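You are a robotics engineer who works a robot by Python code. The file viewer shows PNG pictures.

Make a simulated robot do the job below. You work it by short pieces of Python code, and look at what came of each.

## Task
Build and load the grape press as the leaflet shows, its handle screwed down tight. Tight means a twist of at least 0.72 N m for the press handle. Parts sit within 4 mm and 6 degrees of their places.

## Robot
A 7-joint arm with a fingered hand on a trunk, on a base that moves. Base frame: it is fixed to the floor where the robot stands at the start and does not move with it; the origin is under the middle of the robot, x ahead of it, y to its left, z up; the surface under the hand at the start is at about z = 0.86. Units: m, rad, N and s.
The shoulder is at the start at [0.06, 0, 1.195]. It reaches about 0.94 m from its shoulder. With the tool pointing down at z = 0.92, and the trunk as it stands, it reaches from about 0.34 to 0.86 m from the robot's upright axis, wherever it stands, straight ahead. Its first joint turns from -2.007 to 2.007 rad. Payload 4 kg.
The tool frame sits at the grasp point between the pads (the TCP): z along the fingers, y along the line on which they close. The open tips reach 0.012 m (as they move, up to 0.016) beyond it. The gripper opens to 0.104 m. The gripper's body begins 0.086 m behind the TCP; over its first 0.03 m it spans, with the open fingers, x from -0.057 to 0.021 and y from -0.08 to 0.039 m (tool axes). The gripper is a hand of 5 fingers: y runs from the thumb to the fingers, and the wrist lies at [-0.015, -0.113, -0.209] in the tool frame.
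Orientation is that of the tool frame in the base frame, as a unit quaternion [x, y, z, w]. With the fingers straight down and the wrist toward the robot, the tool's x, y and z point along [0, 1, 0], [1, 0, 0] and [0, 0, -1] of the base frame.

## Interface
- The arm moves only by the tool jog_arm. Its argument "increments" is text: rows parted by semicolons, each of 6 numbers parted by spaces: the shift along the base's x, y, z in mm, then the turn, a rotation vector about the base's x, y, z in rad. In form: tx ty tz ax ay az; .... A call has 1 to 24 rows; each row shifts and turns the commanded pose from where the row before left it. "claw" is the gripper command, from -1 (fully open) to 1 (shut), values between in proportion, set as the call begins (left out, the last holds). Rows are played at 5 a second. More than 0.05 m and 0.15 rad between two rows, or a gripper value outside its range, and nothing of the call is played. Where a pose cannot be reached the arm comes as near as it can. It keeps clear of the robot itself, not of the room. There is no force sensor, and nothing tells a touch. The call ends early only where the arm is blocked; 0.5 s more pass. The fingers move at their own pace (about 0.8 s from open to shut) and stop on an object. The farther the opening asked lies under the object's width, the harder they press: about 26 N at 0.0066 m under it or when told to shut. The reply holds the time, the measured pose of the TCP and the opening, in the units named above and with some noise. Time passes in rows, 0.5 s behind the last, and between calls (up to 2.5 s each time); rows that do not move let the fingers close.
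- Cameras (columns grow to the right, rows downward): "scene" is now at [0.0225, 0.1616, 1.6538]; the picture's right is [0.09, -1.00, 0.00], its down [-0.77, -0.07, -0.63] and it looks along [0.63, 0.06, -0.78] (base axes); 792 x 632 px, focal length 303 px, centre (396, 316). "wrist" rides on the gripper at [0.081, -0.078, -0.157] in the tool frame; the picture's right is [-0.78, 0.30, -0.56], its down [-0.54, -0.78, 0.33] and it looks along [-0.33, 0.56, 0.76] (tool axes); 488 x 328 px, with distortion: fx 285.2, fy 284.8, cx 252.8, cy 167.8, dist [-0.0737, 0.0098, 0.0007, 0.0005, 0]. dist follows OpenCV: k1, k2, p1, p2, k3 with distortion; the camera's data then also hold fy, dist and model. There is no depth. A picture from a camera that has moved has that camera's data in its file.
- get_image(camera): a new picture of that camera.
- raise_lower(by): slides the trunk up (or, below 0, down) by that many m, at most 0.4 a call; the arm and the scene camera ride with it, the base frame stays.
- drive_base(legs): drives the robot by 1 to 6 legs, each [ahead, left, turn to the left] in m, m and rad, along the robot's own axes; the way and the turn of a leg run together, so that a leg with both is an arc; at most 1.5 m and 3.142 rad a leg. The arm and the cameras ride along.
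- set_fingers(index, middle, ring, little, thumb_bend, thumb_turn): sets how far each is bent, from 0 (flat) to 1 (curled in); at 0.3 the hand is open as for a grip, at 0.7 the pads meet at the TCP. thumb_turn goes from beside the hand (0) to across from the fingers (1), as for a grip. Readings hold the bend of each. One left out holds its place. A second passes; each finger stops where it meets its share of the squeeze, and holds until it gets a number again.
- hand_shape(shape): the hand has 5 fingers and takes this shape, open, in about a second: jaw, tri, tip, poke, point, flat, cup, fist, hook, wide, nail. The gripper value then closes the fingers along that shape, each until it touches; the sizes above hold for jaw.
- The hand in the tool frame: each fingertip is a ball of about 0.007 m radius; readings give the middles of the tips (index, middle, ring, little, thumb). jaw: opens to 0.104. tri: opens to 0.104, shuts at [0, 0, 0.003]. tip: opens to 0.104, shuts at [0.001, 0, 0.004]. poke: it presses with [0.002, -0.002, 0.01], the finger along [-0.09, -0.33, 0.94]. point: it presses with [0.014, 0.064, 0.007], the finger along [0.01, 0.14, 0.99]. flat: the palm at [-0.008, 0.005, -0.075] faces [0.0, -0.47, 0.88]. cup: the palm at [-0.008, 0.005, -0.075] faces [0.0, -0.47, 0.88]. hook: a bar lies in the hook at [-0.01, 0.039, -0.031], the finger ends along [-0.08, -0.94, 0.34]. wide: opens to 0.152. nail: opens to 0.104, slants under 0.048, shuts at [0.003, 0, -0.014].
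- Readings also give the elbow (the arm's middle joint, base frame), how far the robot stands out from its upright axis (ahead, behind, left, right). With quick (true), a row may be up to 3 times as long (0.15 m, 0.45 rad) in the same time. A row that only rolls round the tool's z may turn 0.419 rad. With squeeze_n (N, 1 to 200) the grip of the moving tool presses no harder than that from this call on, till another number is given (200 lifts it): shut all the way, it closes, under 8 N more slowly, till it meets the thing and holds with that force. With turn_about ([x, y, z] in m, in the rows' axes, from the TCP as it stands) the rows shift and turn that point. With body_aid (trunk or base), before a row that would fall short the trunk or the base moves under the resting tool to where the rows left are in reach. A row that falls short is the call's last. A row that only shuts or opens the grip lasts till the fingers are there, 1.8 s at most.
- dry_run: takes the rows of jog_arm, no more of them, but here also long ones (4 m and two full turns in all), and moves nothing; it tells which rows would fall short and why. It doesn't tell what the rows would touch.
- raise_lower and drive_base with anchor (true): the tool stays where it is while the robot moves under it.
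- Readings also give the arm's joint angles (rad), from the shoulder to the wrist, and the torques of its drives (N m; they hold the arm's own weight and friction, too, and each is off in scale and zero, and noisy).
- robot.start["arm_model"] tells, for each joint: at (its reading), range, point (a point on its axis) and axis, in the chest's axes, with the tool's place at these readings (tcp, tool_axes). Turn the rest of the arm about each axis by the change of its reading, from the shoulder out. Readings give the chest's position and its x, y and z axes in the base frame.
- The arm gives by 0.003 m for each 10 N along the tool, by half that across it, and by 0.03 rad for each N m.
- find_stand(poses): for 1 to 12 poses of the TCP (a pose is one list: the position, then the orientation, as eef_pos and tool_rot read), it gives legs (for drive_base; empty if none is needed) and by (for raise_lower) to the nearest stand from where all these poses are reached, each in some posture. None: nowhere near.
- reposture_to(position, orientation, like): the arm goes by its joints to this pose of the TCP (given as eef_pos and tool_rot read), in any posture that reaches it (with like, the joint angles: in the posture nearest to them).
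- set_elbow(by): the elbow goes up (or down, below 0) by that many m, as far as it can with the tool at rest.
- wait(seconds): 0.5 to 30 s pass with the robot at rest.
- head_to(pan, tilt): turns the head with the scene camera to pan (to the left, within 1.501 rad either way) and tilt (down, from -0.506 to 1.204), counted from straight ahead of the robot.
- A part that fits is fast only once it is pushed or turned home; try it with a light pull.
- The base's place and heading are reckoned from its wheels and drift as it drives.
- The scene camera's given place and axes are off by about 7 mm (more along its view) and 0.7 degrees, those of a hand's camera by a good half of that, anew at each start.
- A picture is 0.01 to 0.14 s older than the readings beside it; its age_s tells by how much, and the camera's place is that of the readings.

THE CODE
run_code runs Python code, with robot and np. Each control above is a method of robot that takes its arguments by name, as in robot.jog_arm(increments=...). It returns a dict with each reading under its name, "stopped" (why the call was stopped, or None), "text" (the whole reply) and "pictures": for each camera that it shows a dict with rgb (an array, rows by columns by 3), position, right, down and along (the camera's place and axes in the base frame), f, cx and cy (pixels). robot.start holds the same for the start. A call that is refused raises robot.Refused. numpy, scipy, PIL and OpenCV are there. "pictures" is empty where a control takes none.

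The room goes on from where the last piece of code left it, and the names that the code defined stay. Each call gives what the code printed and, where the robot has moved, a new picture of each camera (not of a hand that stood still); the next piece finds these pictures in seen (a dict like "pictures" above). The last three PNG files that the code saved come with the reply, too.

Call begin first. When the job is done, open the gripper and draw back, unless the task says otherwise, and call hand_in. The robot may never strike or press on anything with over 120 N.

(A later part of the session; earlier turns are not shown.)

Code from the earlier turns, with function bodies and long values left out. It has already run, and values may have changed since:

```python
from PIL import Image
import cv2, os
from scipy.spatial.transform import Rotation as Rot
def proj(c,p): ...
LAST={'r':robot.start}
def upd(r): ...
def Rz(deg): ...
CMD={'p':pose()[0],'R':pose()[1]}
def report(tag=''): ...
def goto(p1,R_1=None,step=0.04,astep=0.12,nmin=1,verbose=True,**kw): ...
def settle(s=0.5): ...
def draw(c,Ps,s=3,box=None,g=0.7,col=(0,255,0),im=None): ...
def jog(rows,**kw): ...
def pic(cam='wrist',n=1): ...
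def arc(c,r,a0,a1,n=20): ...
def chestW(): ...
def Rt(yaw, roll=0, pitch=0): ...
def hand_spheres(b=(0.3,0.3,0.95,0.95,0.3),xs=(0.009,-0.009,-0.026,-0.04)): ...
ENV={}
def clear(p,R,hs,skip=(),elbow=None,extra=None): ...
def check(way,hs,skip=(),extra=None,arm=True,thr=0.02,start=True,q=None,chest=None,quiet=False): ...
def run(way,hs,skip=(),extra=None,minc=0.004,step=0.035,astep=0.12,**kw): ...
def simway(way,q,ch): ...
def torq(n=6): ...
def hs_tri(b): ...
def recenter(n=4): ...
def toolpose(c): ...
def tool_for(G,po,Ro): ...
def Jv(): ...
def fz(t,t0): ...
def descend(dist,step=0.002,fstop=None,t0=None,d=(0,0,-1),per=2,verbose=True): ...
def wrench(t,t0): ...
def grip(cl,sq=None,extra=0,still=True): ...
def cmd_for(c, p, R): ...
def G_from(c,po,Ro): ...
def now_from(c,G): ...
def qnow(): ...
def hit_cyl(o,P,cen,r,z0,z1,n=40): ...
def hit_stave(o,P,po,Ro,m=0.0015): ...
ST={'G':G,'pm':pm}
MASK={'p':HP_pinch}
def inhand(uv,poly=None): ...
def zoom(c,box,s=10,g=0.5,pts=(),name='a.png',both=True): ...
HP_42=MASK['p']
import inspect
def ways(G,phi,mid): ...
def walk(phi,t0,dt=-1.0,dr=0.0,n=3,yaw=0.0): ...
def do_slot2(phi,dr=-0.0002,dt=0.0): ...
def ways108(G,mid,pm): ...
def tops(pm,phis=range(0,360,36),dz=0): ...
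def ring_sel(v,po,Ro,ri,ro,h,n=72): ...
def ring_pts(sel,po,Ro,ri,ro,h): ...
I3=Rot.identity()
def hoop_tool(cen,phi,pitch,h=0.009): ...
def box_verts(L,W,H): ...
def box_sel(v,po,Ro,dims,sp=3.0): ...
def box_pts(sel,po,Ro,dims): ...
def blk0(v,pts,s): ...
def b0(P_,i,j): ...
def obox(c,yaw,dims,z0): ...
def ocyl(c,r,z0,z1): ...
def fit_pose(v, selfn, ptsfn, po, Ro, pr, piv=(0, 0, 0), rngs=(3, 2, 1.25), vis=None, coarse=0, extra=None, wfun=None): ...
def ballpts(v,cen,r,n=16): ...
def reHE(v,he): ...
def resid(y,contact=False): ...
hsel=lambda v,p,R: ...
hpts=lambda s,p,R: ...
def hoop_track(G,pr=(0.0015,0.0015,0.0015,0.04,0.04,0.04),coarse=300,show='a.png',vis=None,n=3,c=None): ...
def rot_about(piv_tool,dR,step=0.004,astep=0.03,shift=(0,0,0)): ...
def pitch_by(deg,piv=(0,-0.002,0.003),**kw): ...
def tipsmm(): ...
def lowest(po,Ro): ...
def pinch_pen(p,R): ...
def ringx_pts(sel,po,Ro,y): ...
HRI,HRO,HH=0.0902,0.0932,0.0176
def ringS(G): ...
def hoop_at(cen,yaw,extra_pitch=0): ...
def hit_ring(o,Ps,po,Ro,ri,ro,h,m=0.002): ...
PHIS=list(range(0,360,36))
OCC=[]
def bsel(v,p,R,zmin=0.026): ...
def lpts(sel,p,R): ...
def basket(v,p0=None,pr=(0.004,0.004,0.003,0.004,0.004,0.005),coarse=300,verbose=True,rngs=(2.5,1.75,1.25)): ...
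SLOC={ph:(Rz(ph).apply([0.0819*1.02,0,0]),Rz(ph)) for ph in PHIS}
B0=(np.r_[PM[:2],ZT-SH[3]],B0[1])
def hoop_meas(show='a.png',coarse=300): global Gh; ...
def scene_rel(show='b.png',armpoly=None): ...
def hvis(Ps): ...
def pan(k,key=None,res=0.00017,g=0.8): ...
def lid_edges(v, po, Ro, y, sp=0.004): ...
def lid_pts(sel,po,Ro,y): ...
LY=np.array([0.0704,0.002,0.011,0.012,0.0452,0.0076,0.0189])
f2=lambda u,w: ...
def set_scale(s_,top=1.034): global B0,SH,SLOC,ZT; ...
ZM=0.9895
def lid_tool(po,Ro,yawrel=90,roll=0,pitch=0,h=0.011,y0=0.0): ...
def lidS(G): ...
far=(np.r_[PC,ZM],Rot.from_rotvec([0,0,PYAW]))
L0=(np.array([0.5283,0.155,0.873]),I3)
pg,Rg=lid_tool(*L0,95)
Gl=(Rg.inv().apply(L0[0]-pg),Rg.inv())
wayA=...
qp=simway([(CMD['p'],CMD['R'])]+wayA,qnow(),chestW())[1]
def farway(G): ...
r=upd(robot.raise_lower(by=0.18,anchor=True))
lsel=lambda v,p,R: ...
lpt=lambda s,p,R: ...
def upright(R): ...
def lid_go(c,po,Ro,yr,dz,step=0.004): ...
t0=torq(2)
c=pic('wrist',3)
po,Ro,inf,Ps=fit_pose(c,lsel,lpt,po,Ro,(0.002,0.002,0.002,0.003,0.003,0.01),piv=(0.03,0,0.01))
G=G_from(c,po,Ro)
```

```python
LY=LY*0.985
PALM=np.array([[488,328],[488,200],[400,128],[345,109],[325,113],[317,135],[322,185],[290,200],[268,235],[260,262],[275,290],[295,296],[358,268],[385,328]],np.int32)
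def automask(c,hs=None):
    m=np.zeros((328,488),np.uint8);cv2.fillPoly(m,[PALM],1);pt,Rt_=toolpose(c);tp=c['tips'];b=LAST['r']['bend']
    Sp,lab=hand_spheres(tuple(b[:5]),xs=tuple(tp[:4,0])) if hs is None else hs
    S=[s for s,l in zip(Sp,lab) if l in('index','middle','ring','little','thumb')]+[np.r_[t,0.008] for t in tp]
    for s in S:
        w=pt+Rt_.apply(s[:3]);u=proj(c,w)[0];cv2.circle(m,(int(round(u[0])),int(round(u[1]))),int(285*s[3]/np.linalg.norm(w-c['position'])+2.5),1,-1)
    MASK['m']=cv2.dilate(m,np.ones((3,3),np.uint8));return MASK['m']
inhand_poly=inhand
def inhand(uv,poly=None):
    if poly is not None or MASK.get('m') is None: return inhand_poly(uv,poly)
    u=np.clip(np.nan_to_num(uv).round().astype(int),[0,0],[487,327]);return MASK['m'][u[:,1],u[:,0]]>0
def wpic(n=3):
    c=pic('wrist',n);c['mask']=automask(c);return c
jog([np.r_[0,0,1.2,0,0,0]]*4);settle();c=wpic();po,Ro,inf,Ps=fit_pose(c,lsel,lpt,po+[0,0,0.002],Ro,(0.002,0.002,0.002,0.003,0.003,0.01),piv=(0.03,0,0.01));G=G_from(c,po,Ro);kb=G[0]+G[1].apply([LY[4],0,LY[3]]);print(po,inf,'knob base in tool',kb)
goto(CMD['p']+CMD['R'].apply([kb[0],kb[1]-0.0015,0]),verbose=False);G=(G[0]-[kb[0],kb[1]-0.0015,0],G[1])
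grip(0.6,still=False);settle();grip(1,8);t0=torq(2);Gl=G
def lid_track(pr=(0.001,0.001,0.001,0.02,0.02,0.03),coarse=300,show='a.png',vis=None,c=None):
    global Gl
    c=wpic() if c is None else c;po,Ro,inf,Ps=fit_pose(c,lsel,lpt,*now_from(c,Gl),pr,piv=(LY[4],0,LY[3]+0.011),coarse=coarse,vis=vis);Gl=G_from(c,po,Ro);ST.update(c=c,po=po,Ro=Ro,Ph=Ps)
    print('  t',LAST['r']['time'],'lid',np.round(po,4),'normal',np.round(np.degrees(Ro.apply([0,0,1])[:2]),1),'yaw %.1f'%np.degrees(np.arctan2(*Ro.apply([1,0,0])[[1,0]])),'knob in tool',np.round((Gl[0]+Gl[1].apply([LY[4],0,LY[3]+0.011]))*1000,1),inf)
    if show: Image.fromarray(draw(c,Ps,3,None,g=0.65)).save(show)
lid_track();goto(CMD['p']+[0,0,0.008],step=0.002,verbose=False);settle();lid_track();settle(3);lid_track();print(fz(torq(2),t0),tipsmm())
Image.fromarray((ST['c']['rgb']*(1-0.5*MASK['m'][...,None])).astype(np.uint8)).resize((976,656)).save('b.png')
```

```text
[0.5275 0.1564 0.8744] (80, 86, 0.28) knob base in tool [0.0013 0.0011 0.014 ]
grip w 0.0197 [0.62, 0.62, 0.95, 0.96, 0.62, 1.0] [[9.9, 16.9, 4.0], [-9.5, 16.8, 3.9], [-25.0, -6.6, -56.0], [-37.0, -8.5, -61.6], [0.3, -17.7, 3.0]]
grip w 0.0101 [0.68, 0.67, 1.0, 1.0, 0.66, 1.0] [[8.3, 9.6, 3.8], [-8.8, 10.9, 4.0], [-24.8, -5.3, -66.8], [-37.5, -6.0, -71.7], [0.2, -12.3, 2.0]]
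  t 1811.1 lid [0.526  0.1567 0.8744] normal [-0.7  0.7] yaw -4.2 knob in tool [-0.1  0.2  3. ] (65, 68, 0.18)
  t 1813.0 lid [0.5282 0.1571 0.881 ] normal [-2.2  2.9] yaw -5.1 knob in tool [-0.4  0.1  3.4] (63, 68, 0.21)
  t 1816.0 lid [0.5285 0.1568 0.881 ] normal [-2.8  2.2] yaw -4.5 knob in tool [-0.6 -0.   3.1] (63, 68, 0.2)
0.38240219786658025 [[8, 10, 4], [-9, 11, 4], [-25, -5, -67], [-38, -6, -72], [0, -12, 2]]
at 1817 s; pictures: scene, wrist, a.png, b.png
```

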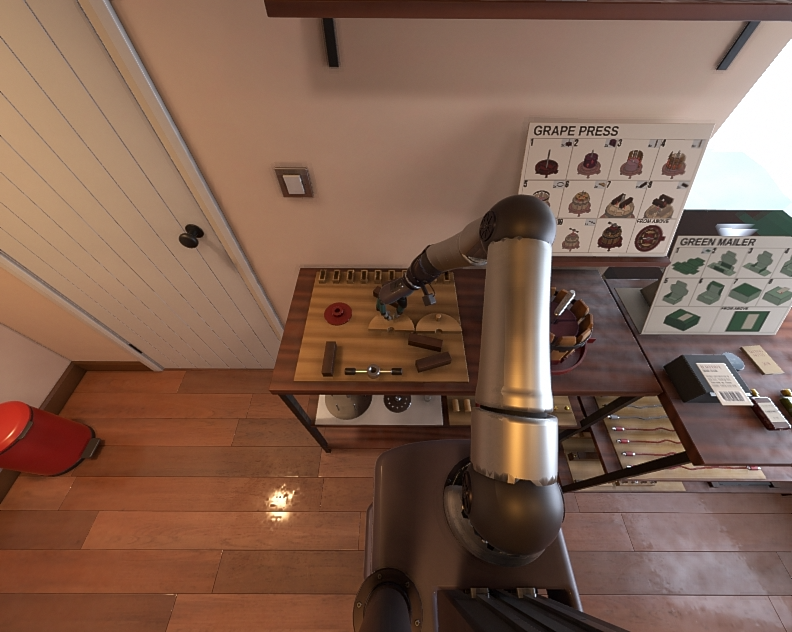

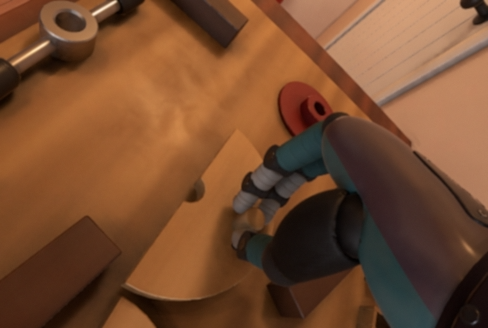

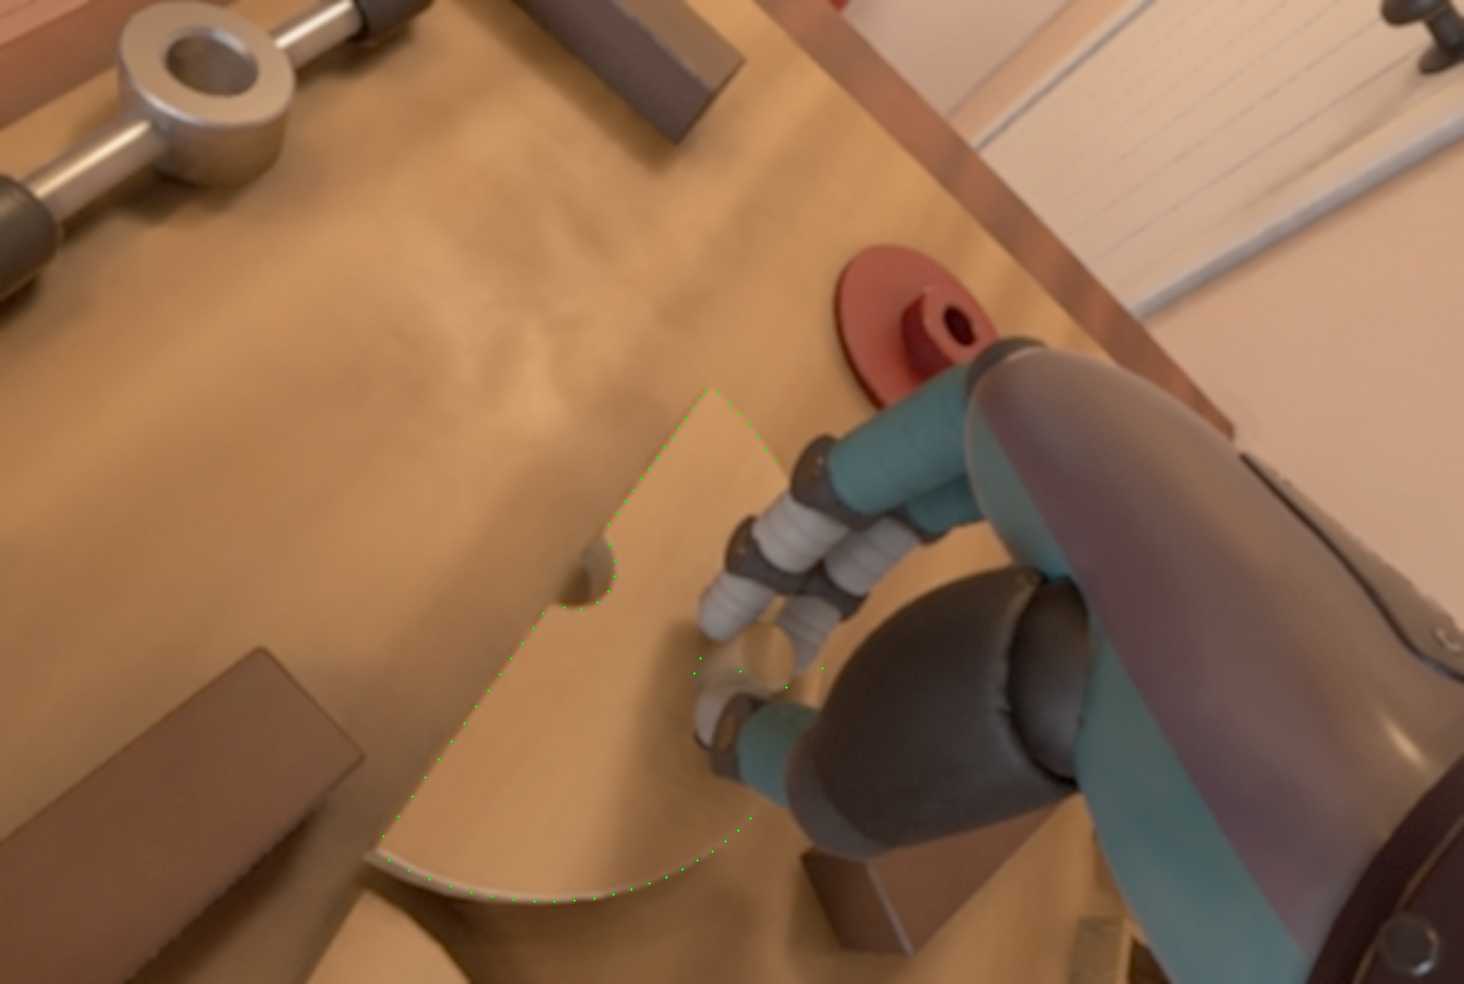

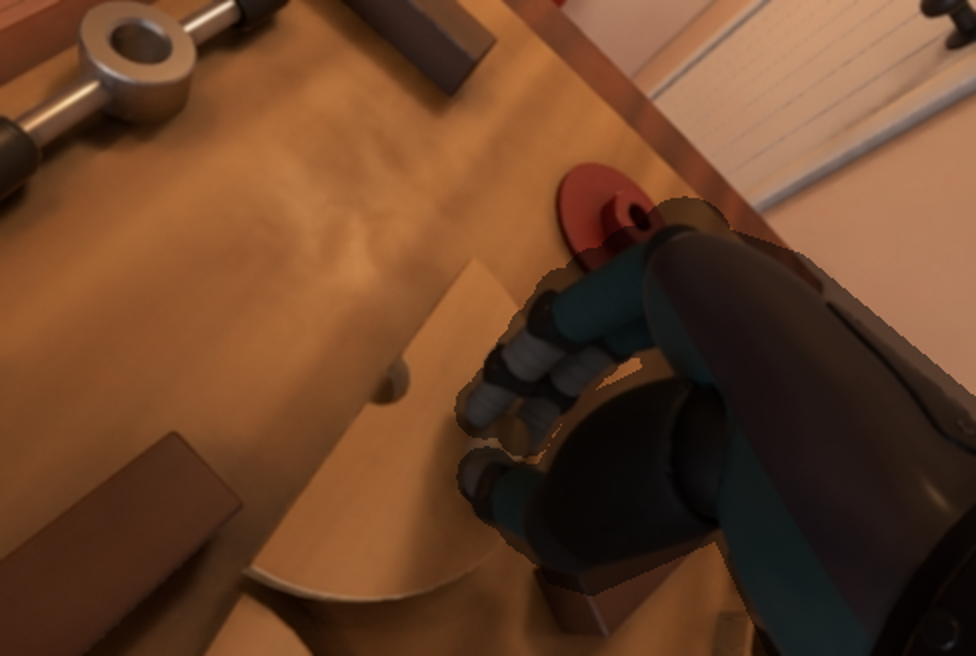

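```python
ENV.pop('lid0');ENV.pop('knob0')
goto(CMD['p']+[0,0,0.05],step=0.006,verbose=False);settle();lid_track(show=None)
w=farway(Gl)[1:];print(*simway([(CMD['p'],CMD['R'])]+w,qnow(),chestW())[0],sep='\n');check(w,hs_tri(0.67),extra=lidS(Gl),skip=('mash',),thr=0.03)
run(w[:3],hs_tri(0.67),extra=lidS(Gl),step=0.016,astep=0.06);settle();lid_track()
```

```text
t 1819.6 lid [0.5284 0.1571 0.9336] normal [-3.2  1.9] yaw -3.5 knob in tool [ 0.5 -0.3  1.4] (53, 67, 0.5)
[0] amp 0.9 mg 0.94 q6min 0.89 e 0.000 q [ 0.22  0.8   0.26  1.56  0.57  1.04 -2.06]
[1] amp 0.7 mg 0.53 q6min 1.07 e 0.000 q [ 0.46  0.62  0.18  1.42  0.49  1.48 -2.12]
[2] amp 1.3 mg 0.27 q6min 1.49 e 0.000 q [ 0.63  0.83  0.12  1.06  0.41  1.73 -2.25]
[3] amp 2.4 mg 0.05 q6min 1.76 e 0.000 q [ 0.68  1.08  0.1   0.6   0.4   1.96 -2.23]
[4] amp 0.6 mg 0.07 q6min 1.81 e 0.000 q [ 0.68  1.14  0.09  0.7   0.38  1.81 -2.31]
[5] amp 0.8 mg 0.21 q6min 1.72 e 0.000 q [ 0.69  1.22  0.08  0.74  0.37  1.72 -2.36]
clearance: {'rod': (3, 'held', 5), 'st0': (4, 'held', 5), 'st36': (5, 'held', 5), 'st324': (5, 'held', 5), 'st72': (6, 'held', 5), 'st288': (6, 'held', 5), 'ledge': (10, 'palm', 5), 'st108': (14, 'held', 5), 'st252': (14, 'held', 5), 'hoop': (20, 'held', 5), 'leaflet': (23, 'palm', 5)} ik err 0.0000 margin 0.08 minq6 0.87 q [ 0.91  1.31  0.76  0.74 -0.22  1.7  -2.13]
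clearance: {'rod': (15, 'held', 2)} ik err 0.0000 margin 0.33 minq6 0.87 q [ 0.93  0.93  0.74  1.06  0.01  1.68 -2.  ]
 cmd [ 0.5151 -0.1996  1.1492] err mm [1.4 0.2 0.7] deg [ 0.2  0.2 -0.3] w 0.0101 q [ 0.64  0.83  0.13  1.06  0.4   1.74 -2.24]
  t 1827.6 lid [ 0.4721 -0.1992  1.1276] normal [0.4 0.9] yaw -1.4 knob in tool [ 1.  -1.  -0.3] (56, 69, 0.42)
at 1828 s; pictures: scene, wrist, a.png
```

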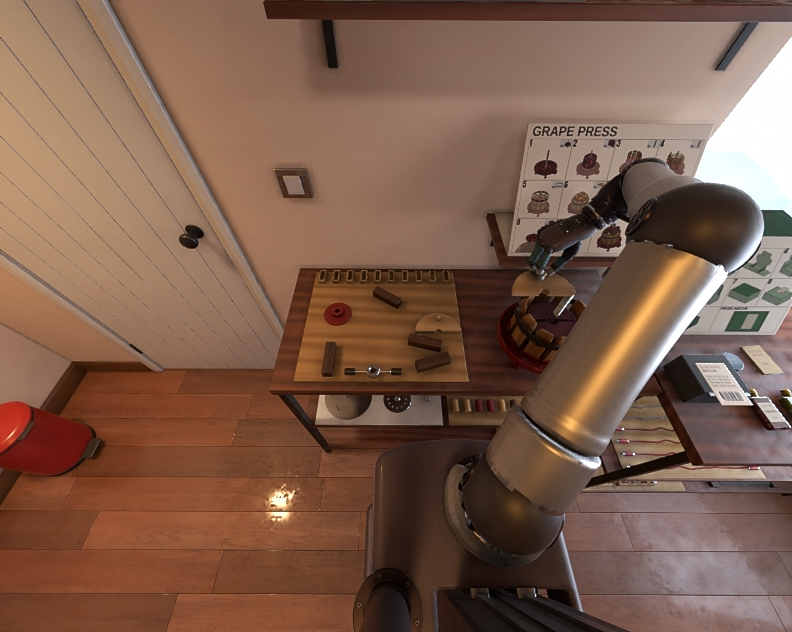

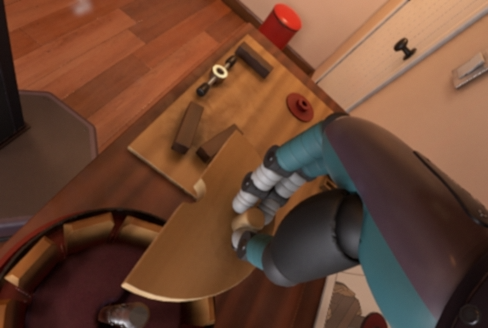

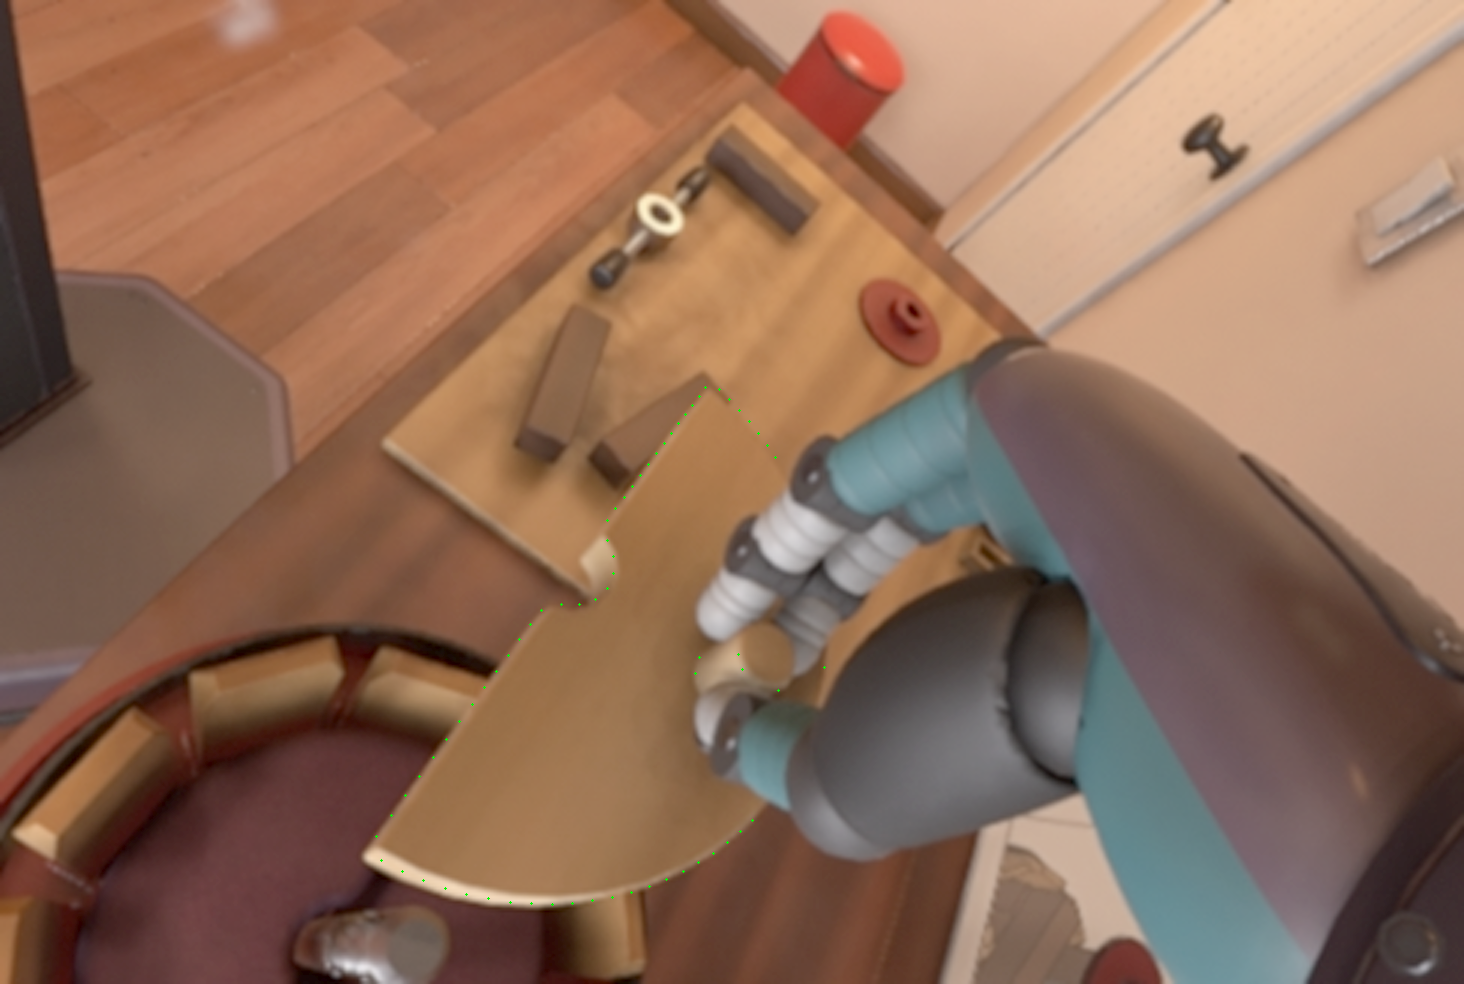

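```python
src=inspect.getsource(lid_edges).replace("a=s*a0;n=np.array([np.cos(a),np.sin(a)]);sel.append((0,s))\n        if n@(cl[:2]-Rl*n)>0.25*(cl[2]-t): sel.append((1,s))","a=s*a0;n=np.array([np.cos(a),np.sin(a)]);f=n@(cl[:2]-Rl*n)/(cl[2]-t)\n        if f<=0 or f>0.22: sel.append((0,s))\n        if f>0: sel.append((1,s))")
exec(src)
KN=np.array([-0.0004,0.0001,0.0032])
def lid_track(pr=(0.001,0.001,0.001,0.02,0.02,0.03),coarse=300,show='a.png',vis=None,c=None):
    global Gl
    c=wpic() if c is None else c;pt,Rt_=toolpose(c);k=np.array([LY[4],0,LY[3]+0.011])
    ex=lambda p,R: (Rt_.inv().apply(p+R.apply(k)-pt)-KN)/[0.0005,0.0005,0.0002]
    G0=(KN-Gl[1].apply(k),Gl[1])
    po,Ro,inf,Ps=fit_pose(c,lsel,lpt,*now_from(c,G0),pr,piv=k,coarse=coarse,vis=vis,extra=ex);Gl=G_from(c,po,Ro);ST.update(c=c,po=po,Ro=Ro,Ph=Ps)
    print('  t',LAST['r']['time'],'lid',np.round(po,4),'normal',np.round(np.degrees(Ro.apply([0,0,1])[:2]),1),'yaw %.1f'%np.degrees(np.arctan2(*Ro.apply([1,0,0])[[1,0]])),'knob in tool',np.round((Gl[0]+Gl[1].apply(k))*1000,1),inf)
    if show: Image.fromarray(draw(c,Ps,3,None,g=0.65)).save(show)
lid_track(pr=(0.0005,0.0005,0.0005,0.04,0.04,0.04),coarse=600,show=None);lid_track(show=None)
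def hit_lid(o,Ps,po,Ro,m=0.002):
    o_=Ro.inv().apply(o-po);P_=Ro.inv().apply(Ps-po);hit=np.zeros(len(Ps),bool)
    for z in(0,LY[3]/2,LY[3]):
        s=(z-o_[2])/(P_[:,2]-o_[2]);q=o_+(P_-o_)*s[:,None];hit|=(s<0.995)&(s>0)&(np.hypot(q[:,0],q[:,1])<LY[0]+m)&(q[:,0]>LY[1]-m)
    return hit
ST['pb']=B0[0].copy();HOCC=lambda o,Ps: hit_ring(o,Ps,np.r_[ST['pb'][:2],ST['pb'][2]+0.0835],I3,HRI,HRO,HH,m=0.003)
OCC[:]=[HOCC,lambda o,Ps: hit_lid(o,Ps,ST['po'],ST['Ro'])]
def lid_meas(tg,show='a.png',box=(20,90,300,328),coarse=200):
    def vis(Ps):
        o=ST['c']['position'];ok=~hit_cyl(o,Ps,ST['pb'][:2],0.0095,1.0,1.113)
        for ph in PHIS: ok&=~hit_stave(o,Ps,ST['pb']+B0[1].apply(SLOC[ph][0]),B0[1]*SLOC[ph][1])
        return ok
    c=wpic(4);ST['c']=c;lid_track(show=None,vis=vis,c=c,coarse=coarse,pr=(0.0005,0.0005,0.0005,0.015,0.015,0.02))
    pb,Rb,Ps=basket(c,ST['pb'],pr=(0.003,0.003,0.002,0.003,0.003,0.004),coarse=coarse);ST['pb']=pb;ST['Rb']=Rb
    e=ST['po']-(pb+[0,0,ZM-B0[0][2]]);er=np.degrees((ST['Ro']*(Rb*B0[1].inv()*tg[1]).inv()).as_rotvec());print('  lid - place mm',np.round(e*1000,1),'deg',np.round(er,1))
    if show: zoom(c,box,3.5,0.55,[(Ps,(0,255,0)),(ST['Ph'],(0,255,255)),(arc(np.r_[pb[:2],pb[2]+0.199],0.006,0,6.28,12)[0],(255,0,0))],name=show)
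    return e,er
w=[tool_for(Gl,far[0]+[0.003,0,0.134],far[1])];print(*simway([(CMD['p'],CMD['R'])]+w,qnow(),chestW())[0],sep='\n')
run(w,hs_tri(0.67),extra=lidS(Gl),step=0.008,astep=0.03);settle();e,er=lid_meas(far)
```

```text
t 1827.6 lid [ 0.4723 -0.1987  1.1247] normal [1.  1.1] yaw -1.5 knob in tool [ 0.3 -0.7  3. ] (56, 68, 0.49)
  t 1827.6 lid [ 0.4725 -0.1986  1.1243] normal [0.3 1. ] yaw -1.4 knob in tool [ 0.4 -0.6  2.9] (55, 68, 0.46)
[0] amp 2.5 mg 0.03 q6min 1.76 e 0.000 q [ 0.69  1.09  0.12  0.59  0.39  1.98 -2.24]
clearance: {'rod': (11, 'held', 0)} ik err 0.0000 margin 0.05 minq6 1.72 q [ 0.76  1.11  0.37  0.59  0.19  1.96 -2.17]
 cmd [ 0.5405 -0.2785  1.1493] err mm [ 2.2 -1.   1.9] deg [0.2 0.2 0.1] w 0.01 q [ 0.69  1.1   0.13  0.57  0.38  1.99 -2.24]
  t 1831.0 lid [ 0.5004 -0.2779  1.1252] normal [-0.2 -0.2] yaw -1.4 knob in tool [-0.4 -1.   2.9] (57, 67, 0.41)
  basket shift mm [ 1.9  5.6 -2.8] rot [ 0.77 -0.79 -0.06] (390, 458, 0.49)
  lid - place mm [  6.   -4.9 138.6] deg [-0.6  0.6 -0.7]
at 1831 s; pictures: scene, wrist, a.png
```

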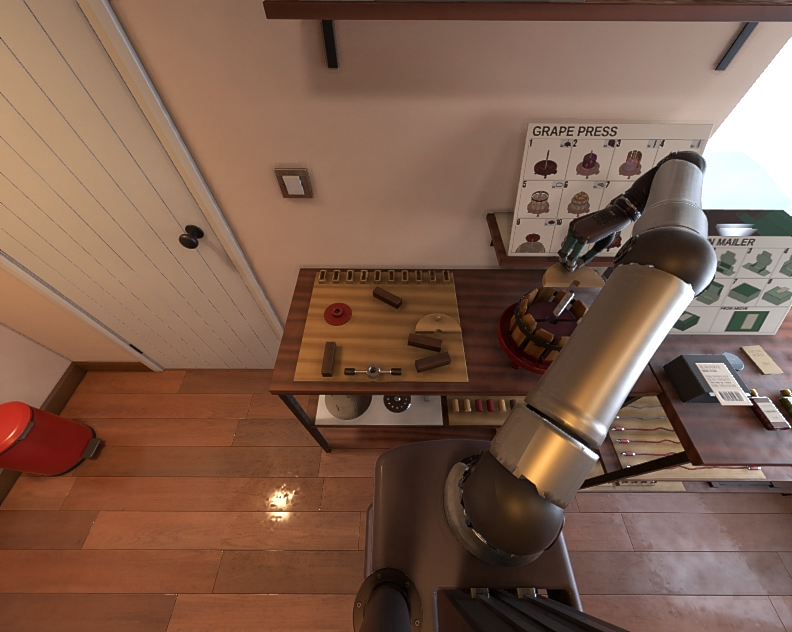

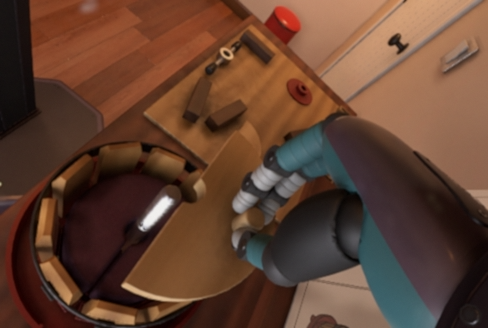

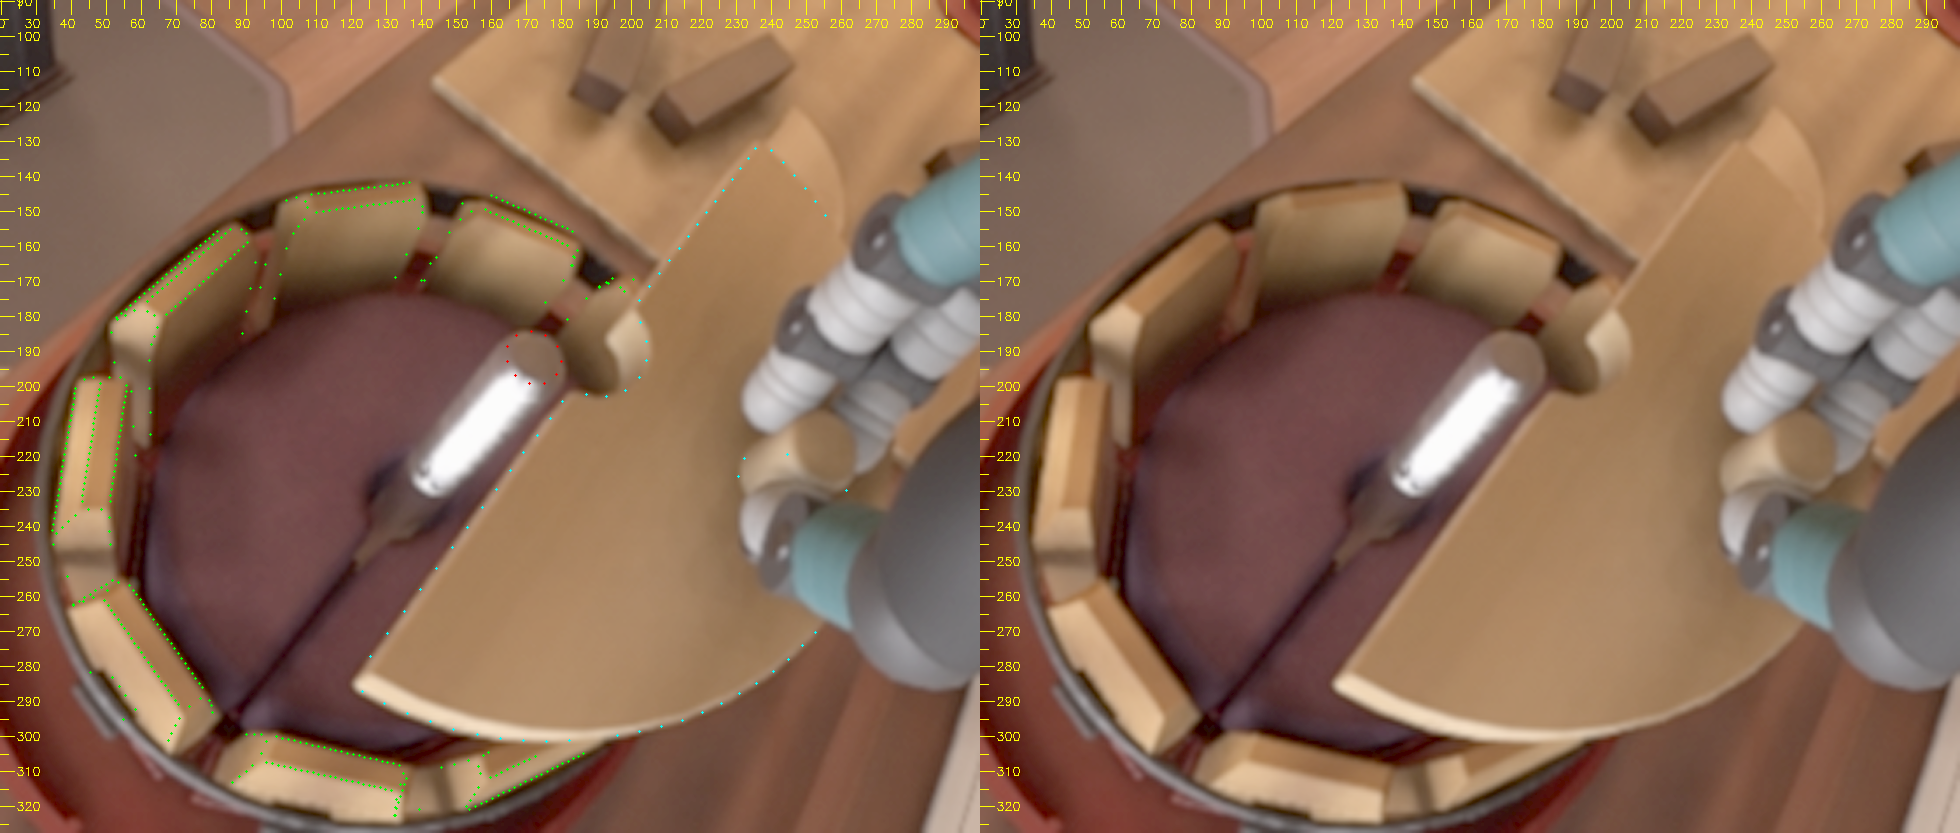

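```python
def lid_move(tg,e_goal,step=0.004,rot=True):
    c=ST['c'];pt,Rt_=toolpose(c);pc,Rc_=c['cmd'];Rg=upright(ST['Rb']*B0[1].inv()*tg[1]) if rot else ST['Ro']
    p,R=tool_for(Gl,ST['pb']+[0,0,ZM-B0[0][2]]+e_goal,Rg);goto(pc+(p-pt),(R*Rt_.inv())*Rc_,step=step,astep=0.02,verbose=False);settle()
lid_move(far,[0.003,0,0.13]);lid_move(far,[0.003,0,0.095],0.005);e,er=lid_meas(far,show=None)
lid_move(far,[0.002,0,0.056],0.005);e,er=lid_meas(far);report()
pt,Rt_=toolpose(ST['c']);off=ST['pb']-B0[0];print({k:(round(v[0]*1000),str(v[1])) for k,v in clear(pt-off-[0,0,0.056],Rt_,hs_tri(0.67)).items() if v[0]<0.02})
```

```text
t 1835.1 lid [ 0.494  -0.273   1.0796] normal [-0.7 -1. ] yaw -1.3 knob in tool [-0.1 -0.9  3. ] (52, 62, 0.38)
  basket shift mm [-0.6  4.6 -2.3] rot [ 0.89 -1.15  0.11] (482, 593, 0.52)
  lid - place mm [ 2.2  0.9 92.4] deg [ 0.1  0.4 -0.8]
  t 1838.1 lid [ 0.495  -0.2737  1.0434] normal [-0.5  0.2] yaw -0.6 knob in tool [-0.1 -1.   3. ] (49, 54, 0.37)
  basket shift mm [-0.4  4.8 -1.5] rot [ 0.63 -1.12  0.09] (561, 705, 0.47)
  lid - place mm [ 2.9  0.  55.4] deg [-0.8  0.7 -0.1]
 cmd [ 0.5377 -0.2728  1.0686] err mm [ 1.4 -1.4  1.7] deg [ 0.1 -0.1  0.1] w 0.0102 q [ 0.66  1.14  0.07  0.71  0.37  1.83 -2.34]
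{'ledge': (8, 'palm'), 'leaflet': (20, 'palm'), 'mash': (14, 'middle'), 'st0': (5, 'ring'), 'st36': (5, 'ring'), 'st324': (13, 'thumb')}
at 1838 s; pictures: scene, wrist, a.png
```

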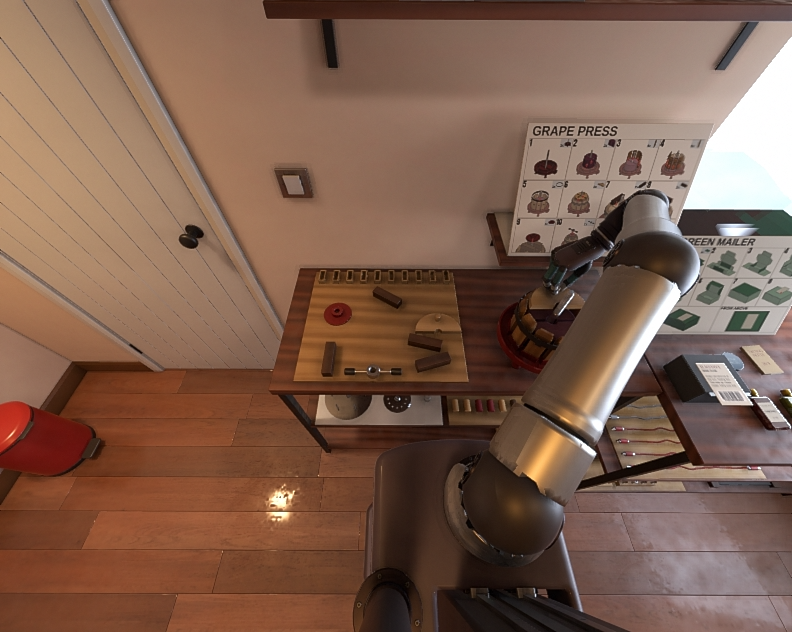

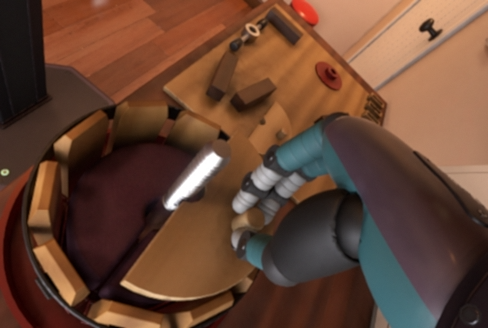

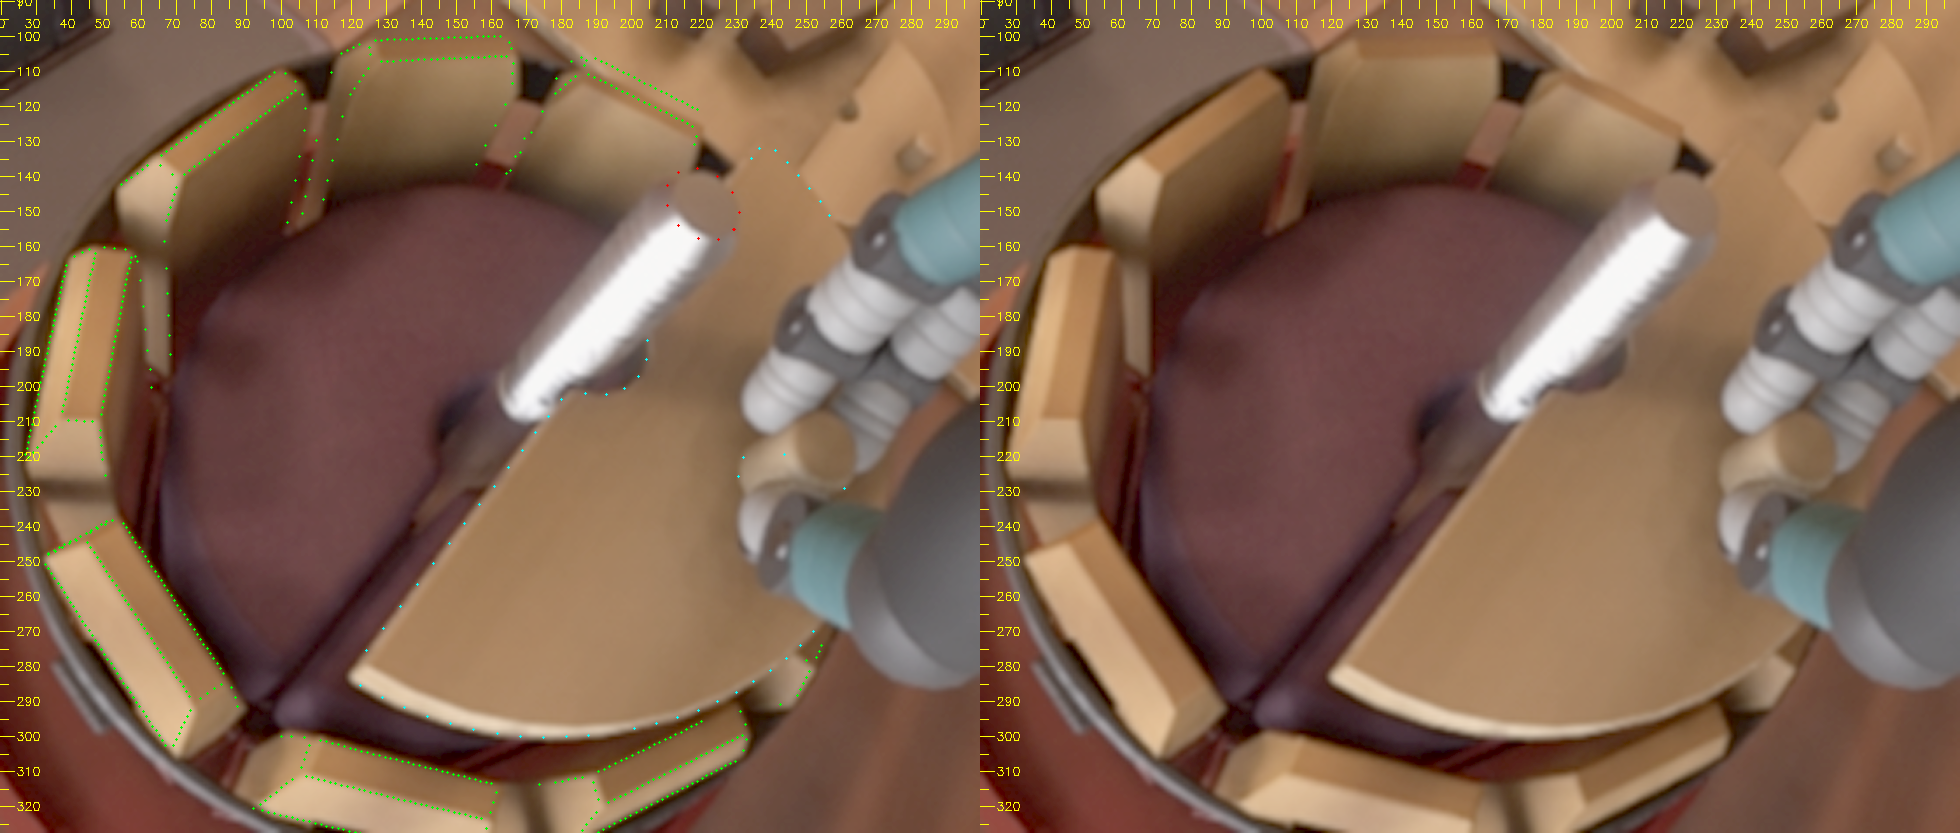

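```python
lid_move(far,[0.001,0,0.05],0.003);t0=torq(2)
out=descend(0.03,0.003,fstop=2.5,t0=t0,per=1);settle();e,er=lid_meas(far,show=None)
if out[-1][1]<2.5:
    lid_move(far,[0.0003,0,0.009],0.003);t0=torq(2);e,er=lid_meas(far)
```

```text
descent (mm,F,dz): [(3.0, 0.6, np.float64(1.2)), (6.0, 1.0, np.float64(1.3)), (9.0, 0.9, np.float64(1.4)), (12.0, 0.9, np.float64(0.5)), (15.0, -0.0, np.float64(1.3)), (18.0, 0.3, np.float64(0.8)), (21.0, 0.7, np.float64(2.5)), (24.0, 1.0, np.float64(0.9)), (27.0, 0.0, np.float64(0.5)), (30.0, 0.6, np.float64(2.0))]
  t 1846.7 lid [ 0.4948 -0.2724  1.0078] normal [-1.   2.6] yaw -0.6 knob in tool [-1.   0.8  3.1] (43, 47, 0.63)
  basket shift mm [ 0.3  4.8 -0.9] rot [ 0.89 -1.31 -0.05] (649, 837, 0.49)
  lid - place mm [ 2.   1.3 19.2] deg [-3.5  0.3  0. ]
  t 1849.3 lid [ 0.4922 -0.2756  0.9995] normal [ 0.1 -0.2] yaw 0.5 knob in tool [-0.2  0.   3. ] (41, 43, 0.47)
  basket shift mm [-0.6  4.2 -0.8] rot [ 0.9  -1.4   0.14] (630, 797, 0.51)
  lid - place mm [ 0.3 -1.3 10.8] deg [-0.7  1.5  1. ]
at 1849 s; pictures: scene, wrist, a.png
```

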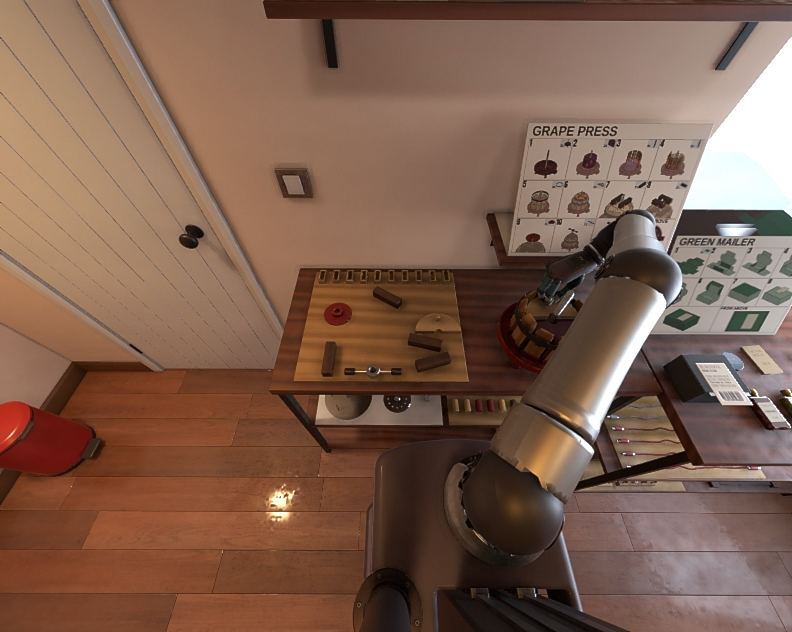

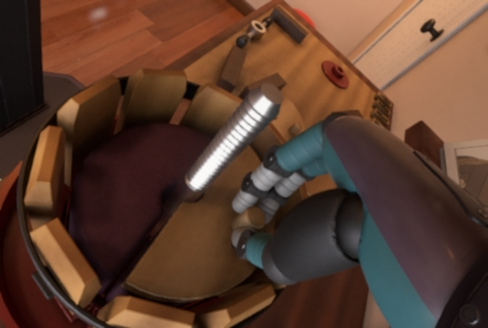

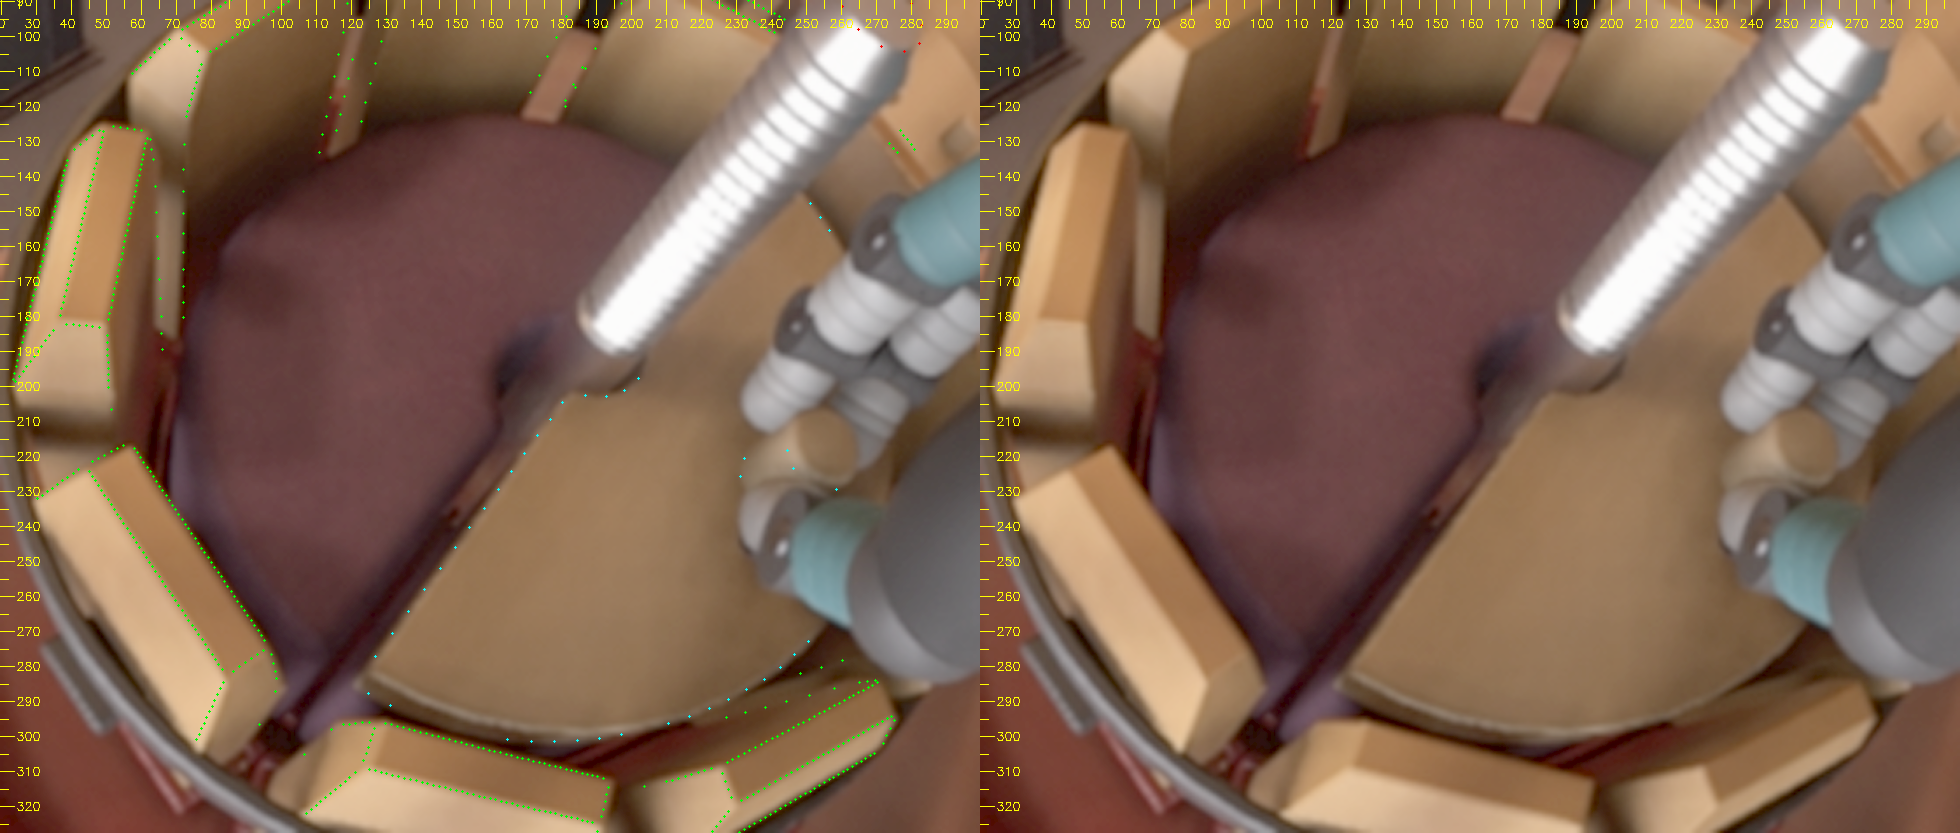

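```python
goto(CMD['p']+[0,0.0008,-0.003],step=0.002,verbose=False);t0=torq(2)
out=descend(0.016,0.001,fstop=2.0,t0=t0,per=1);e,er=lid_meas(far);print(wrench(torq(2),t0))
```

```text
descent (mm,F,dz): [(1.0, 1.6, np.float64(6.6)), (2.0, 3.3, np.float64(7.5))]
  t 1852.0 lid [ 0.4919 -0.2743  0.9982] normal [ 0.7 -1.1] yaw 0.5 knob in tool [-0.2 -0.3  2.9] (42, 48, 0.55)
  basket shift mm [-0.8  5.2 -0.9] rot [ 0.94 -1.34  0.05] (648, 803, 0.53)
  lid - place mm [ 0.2 -1.   9.6] deg [0.2 2.  1.1]
[-3.5514  1.552   3.2686]
at 1853 s; pictures: scene, wrist, a.png
```

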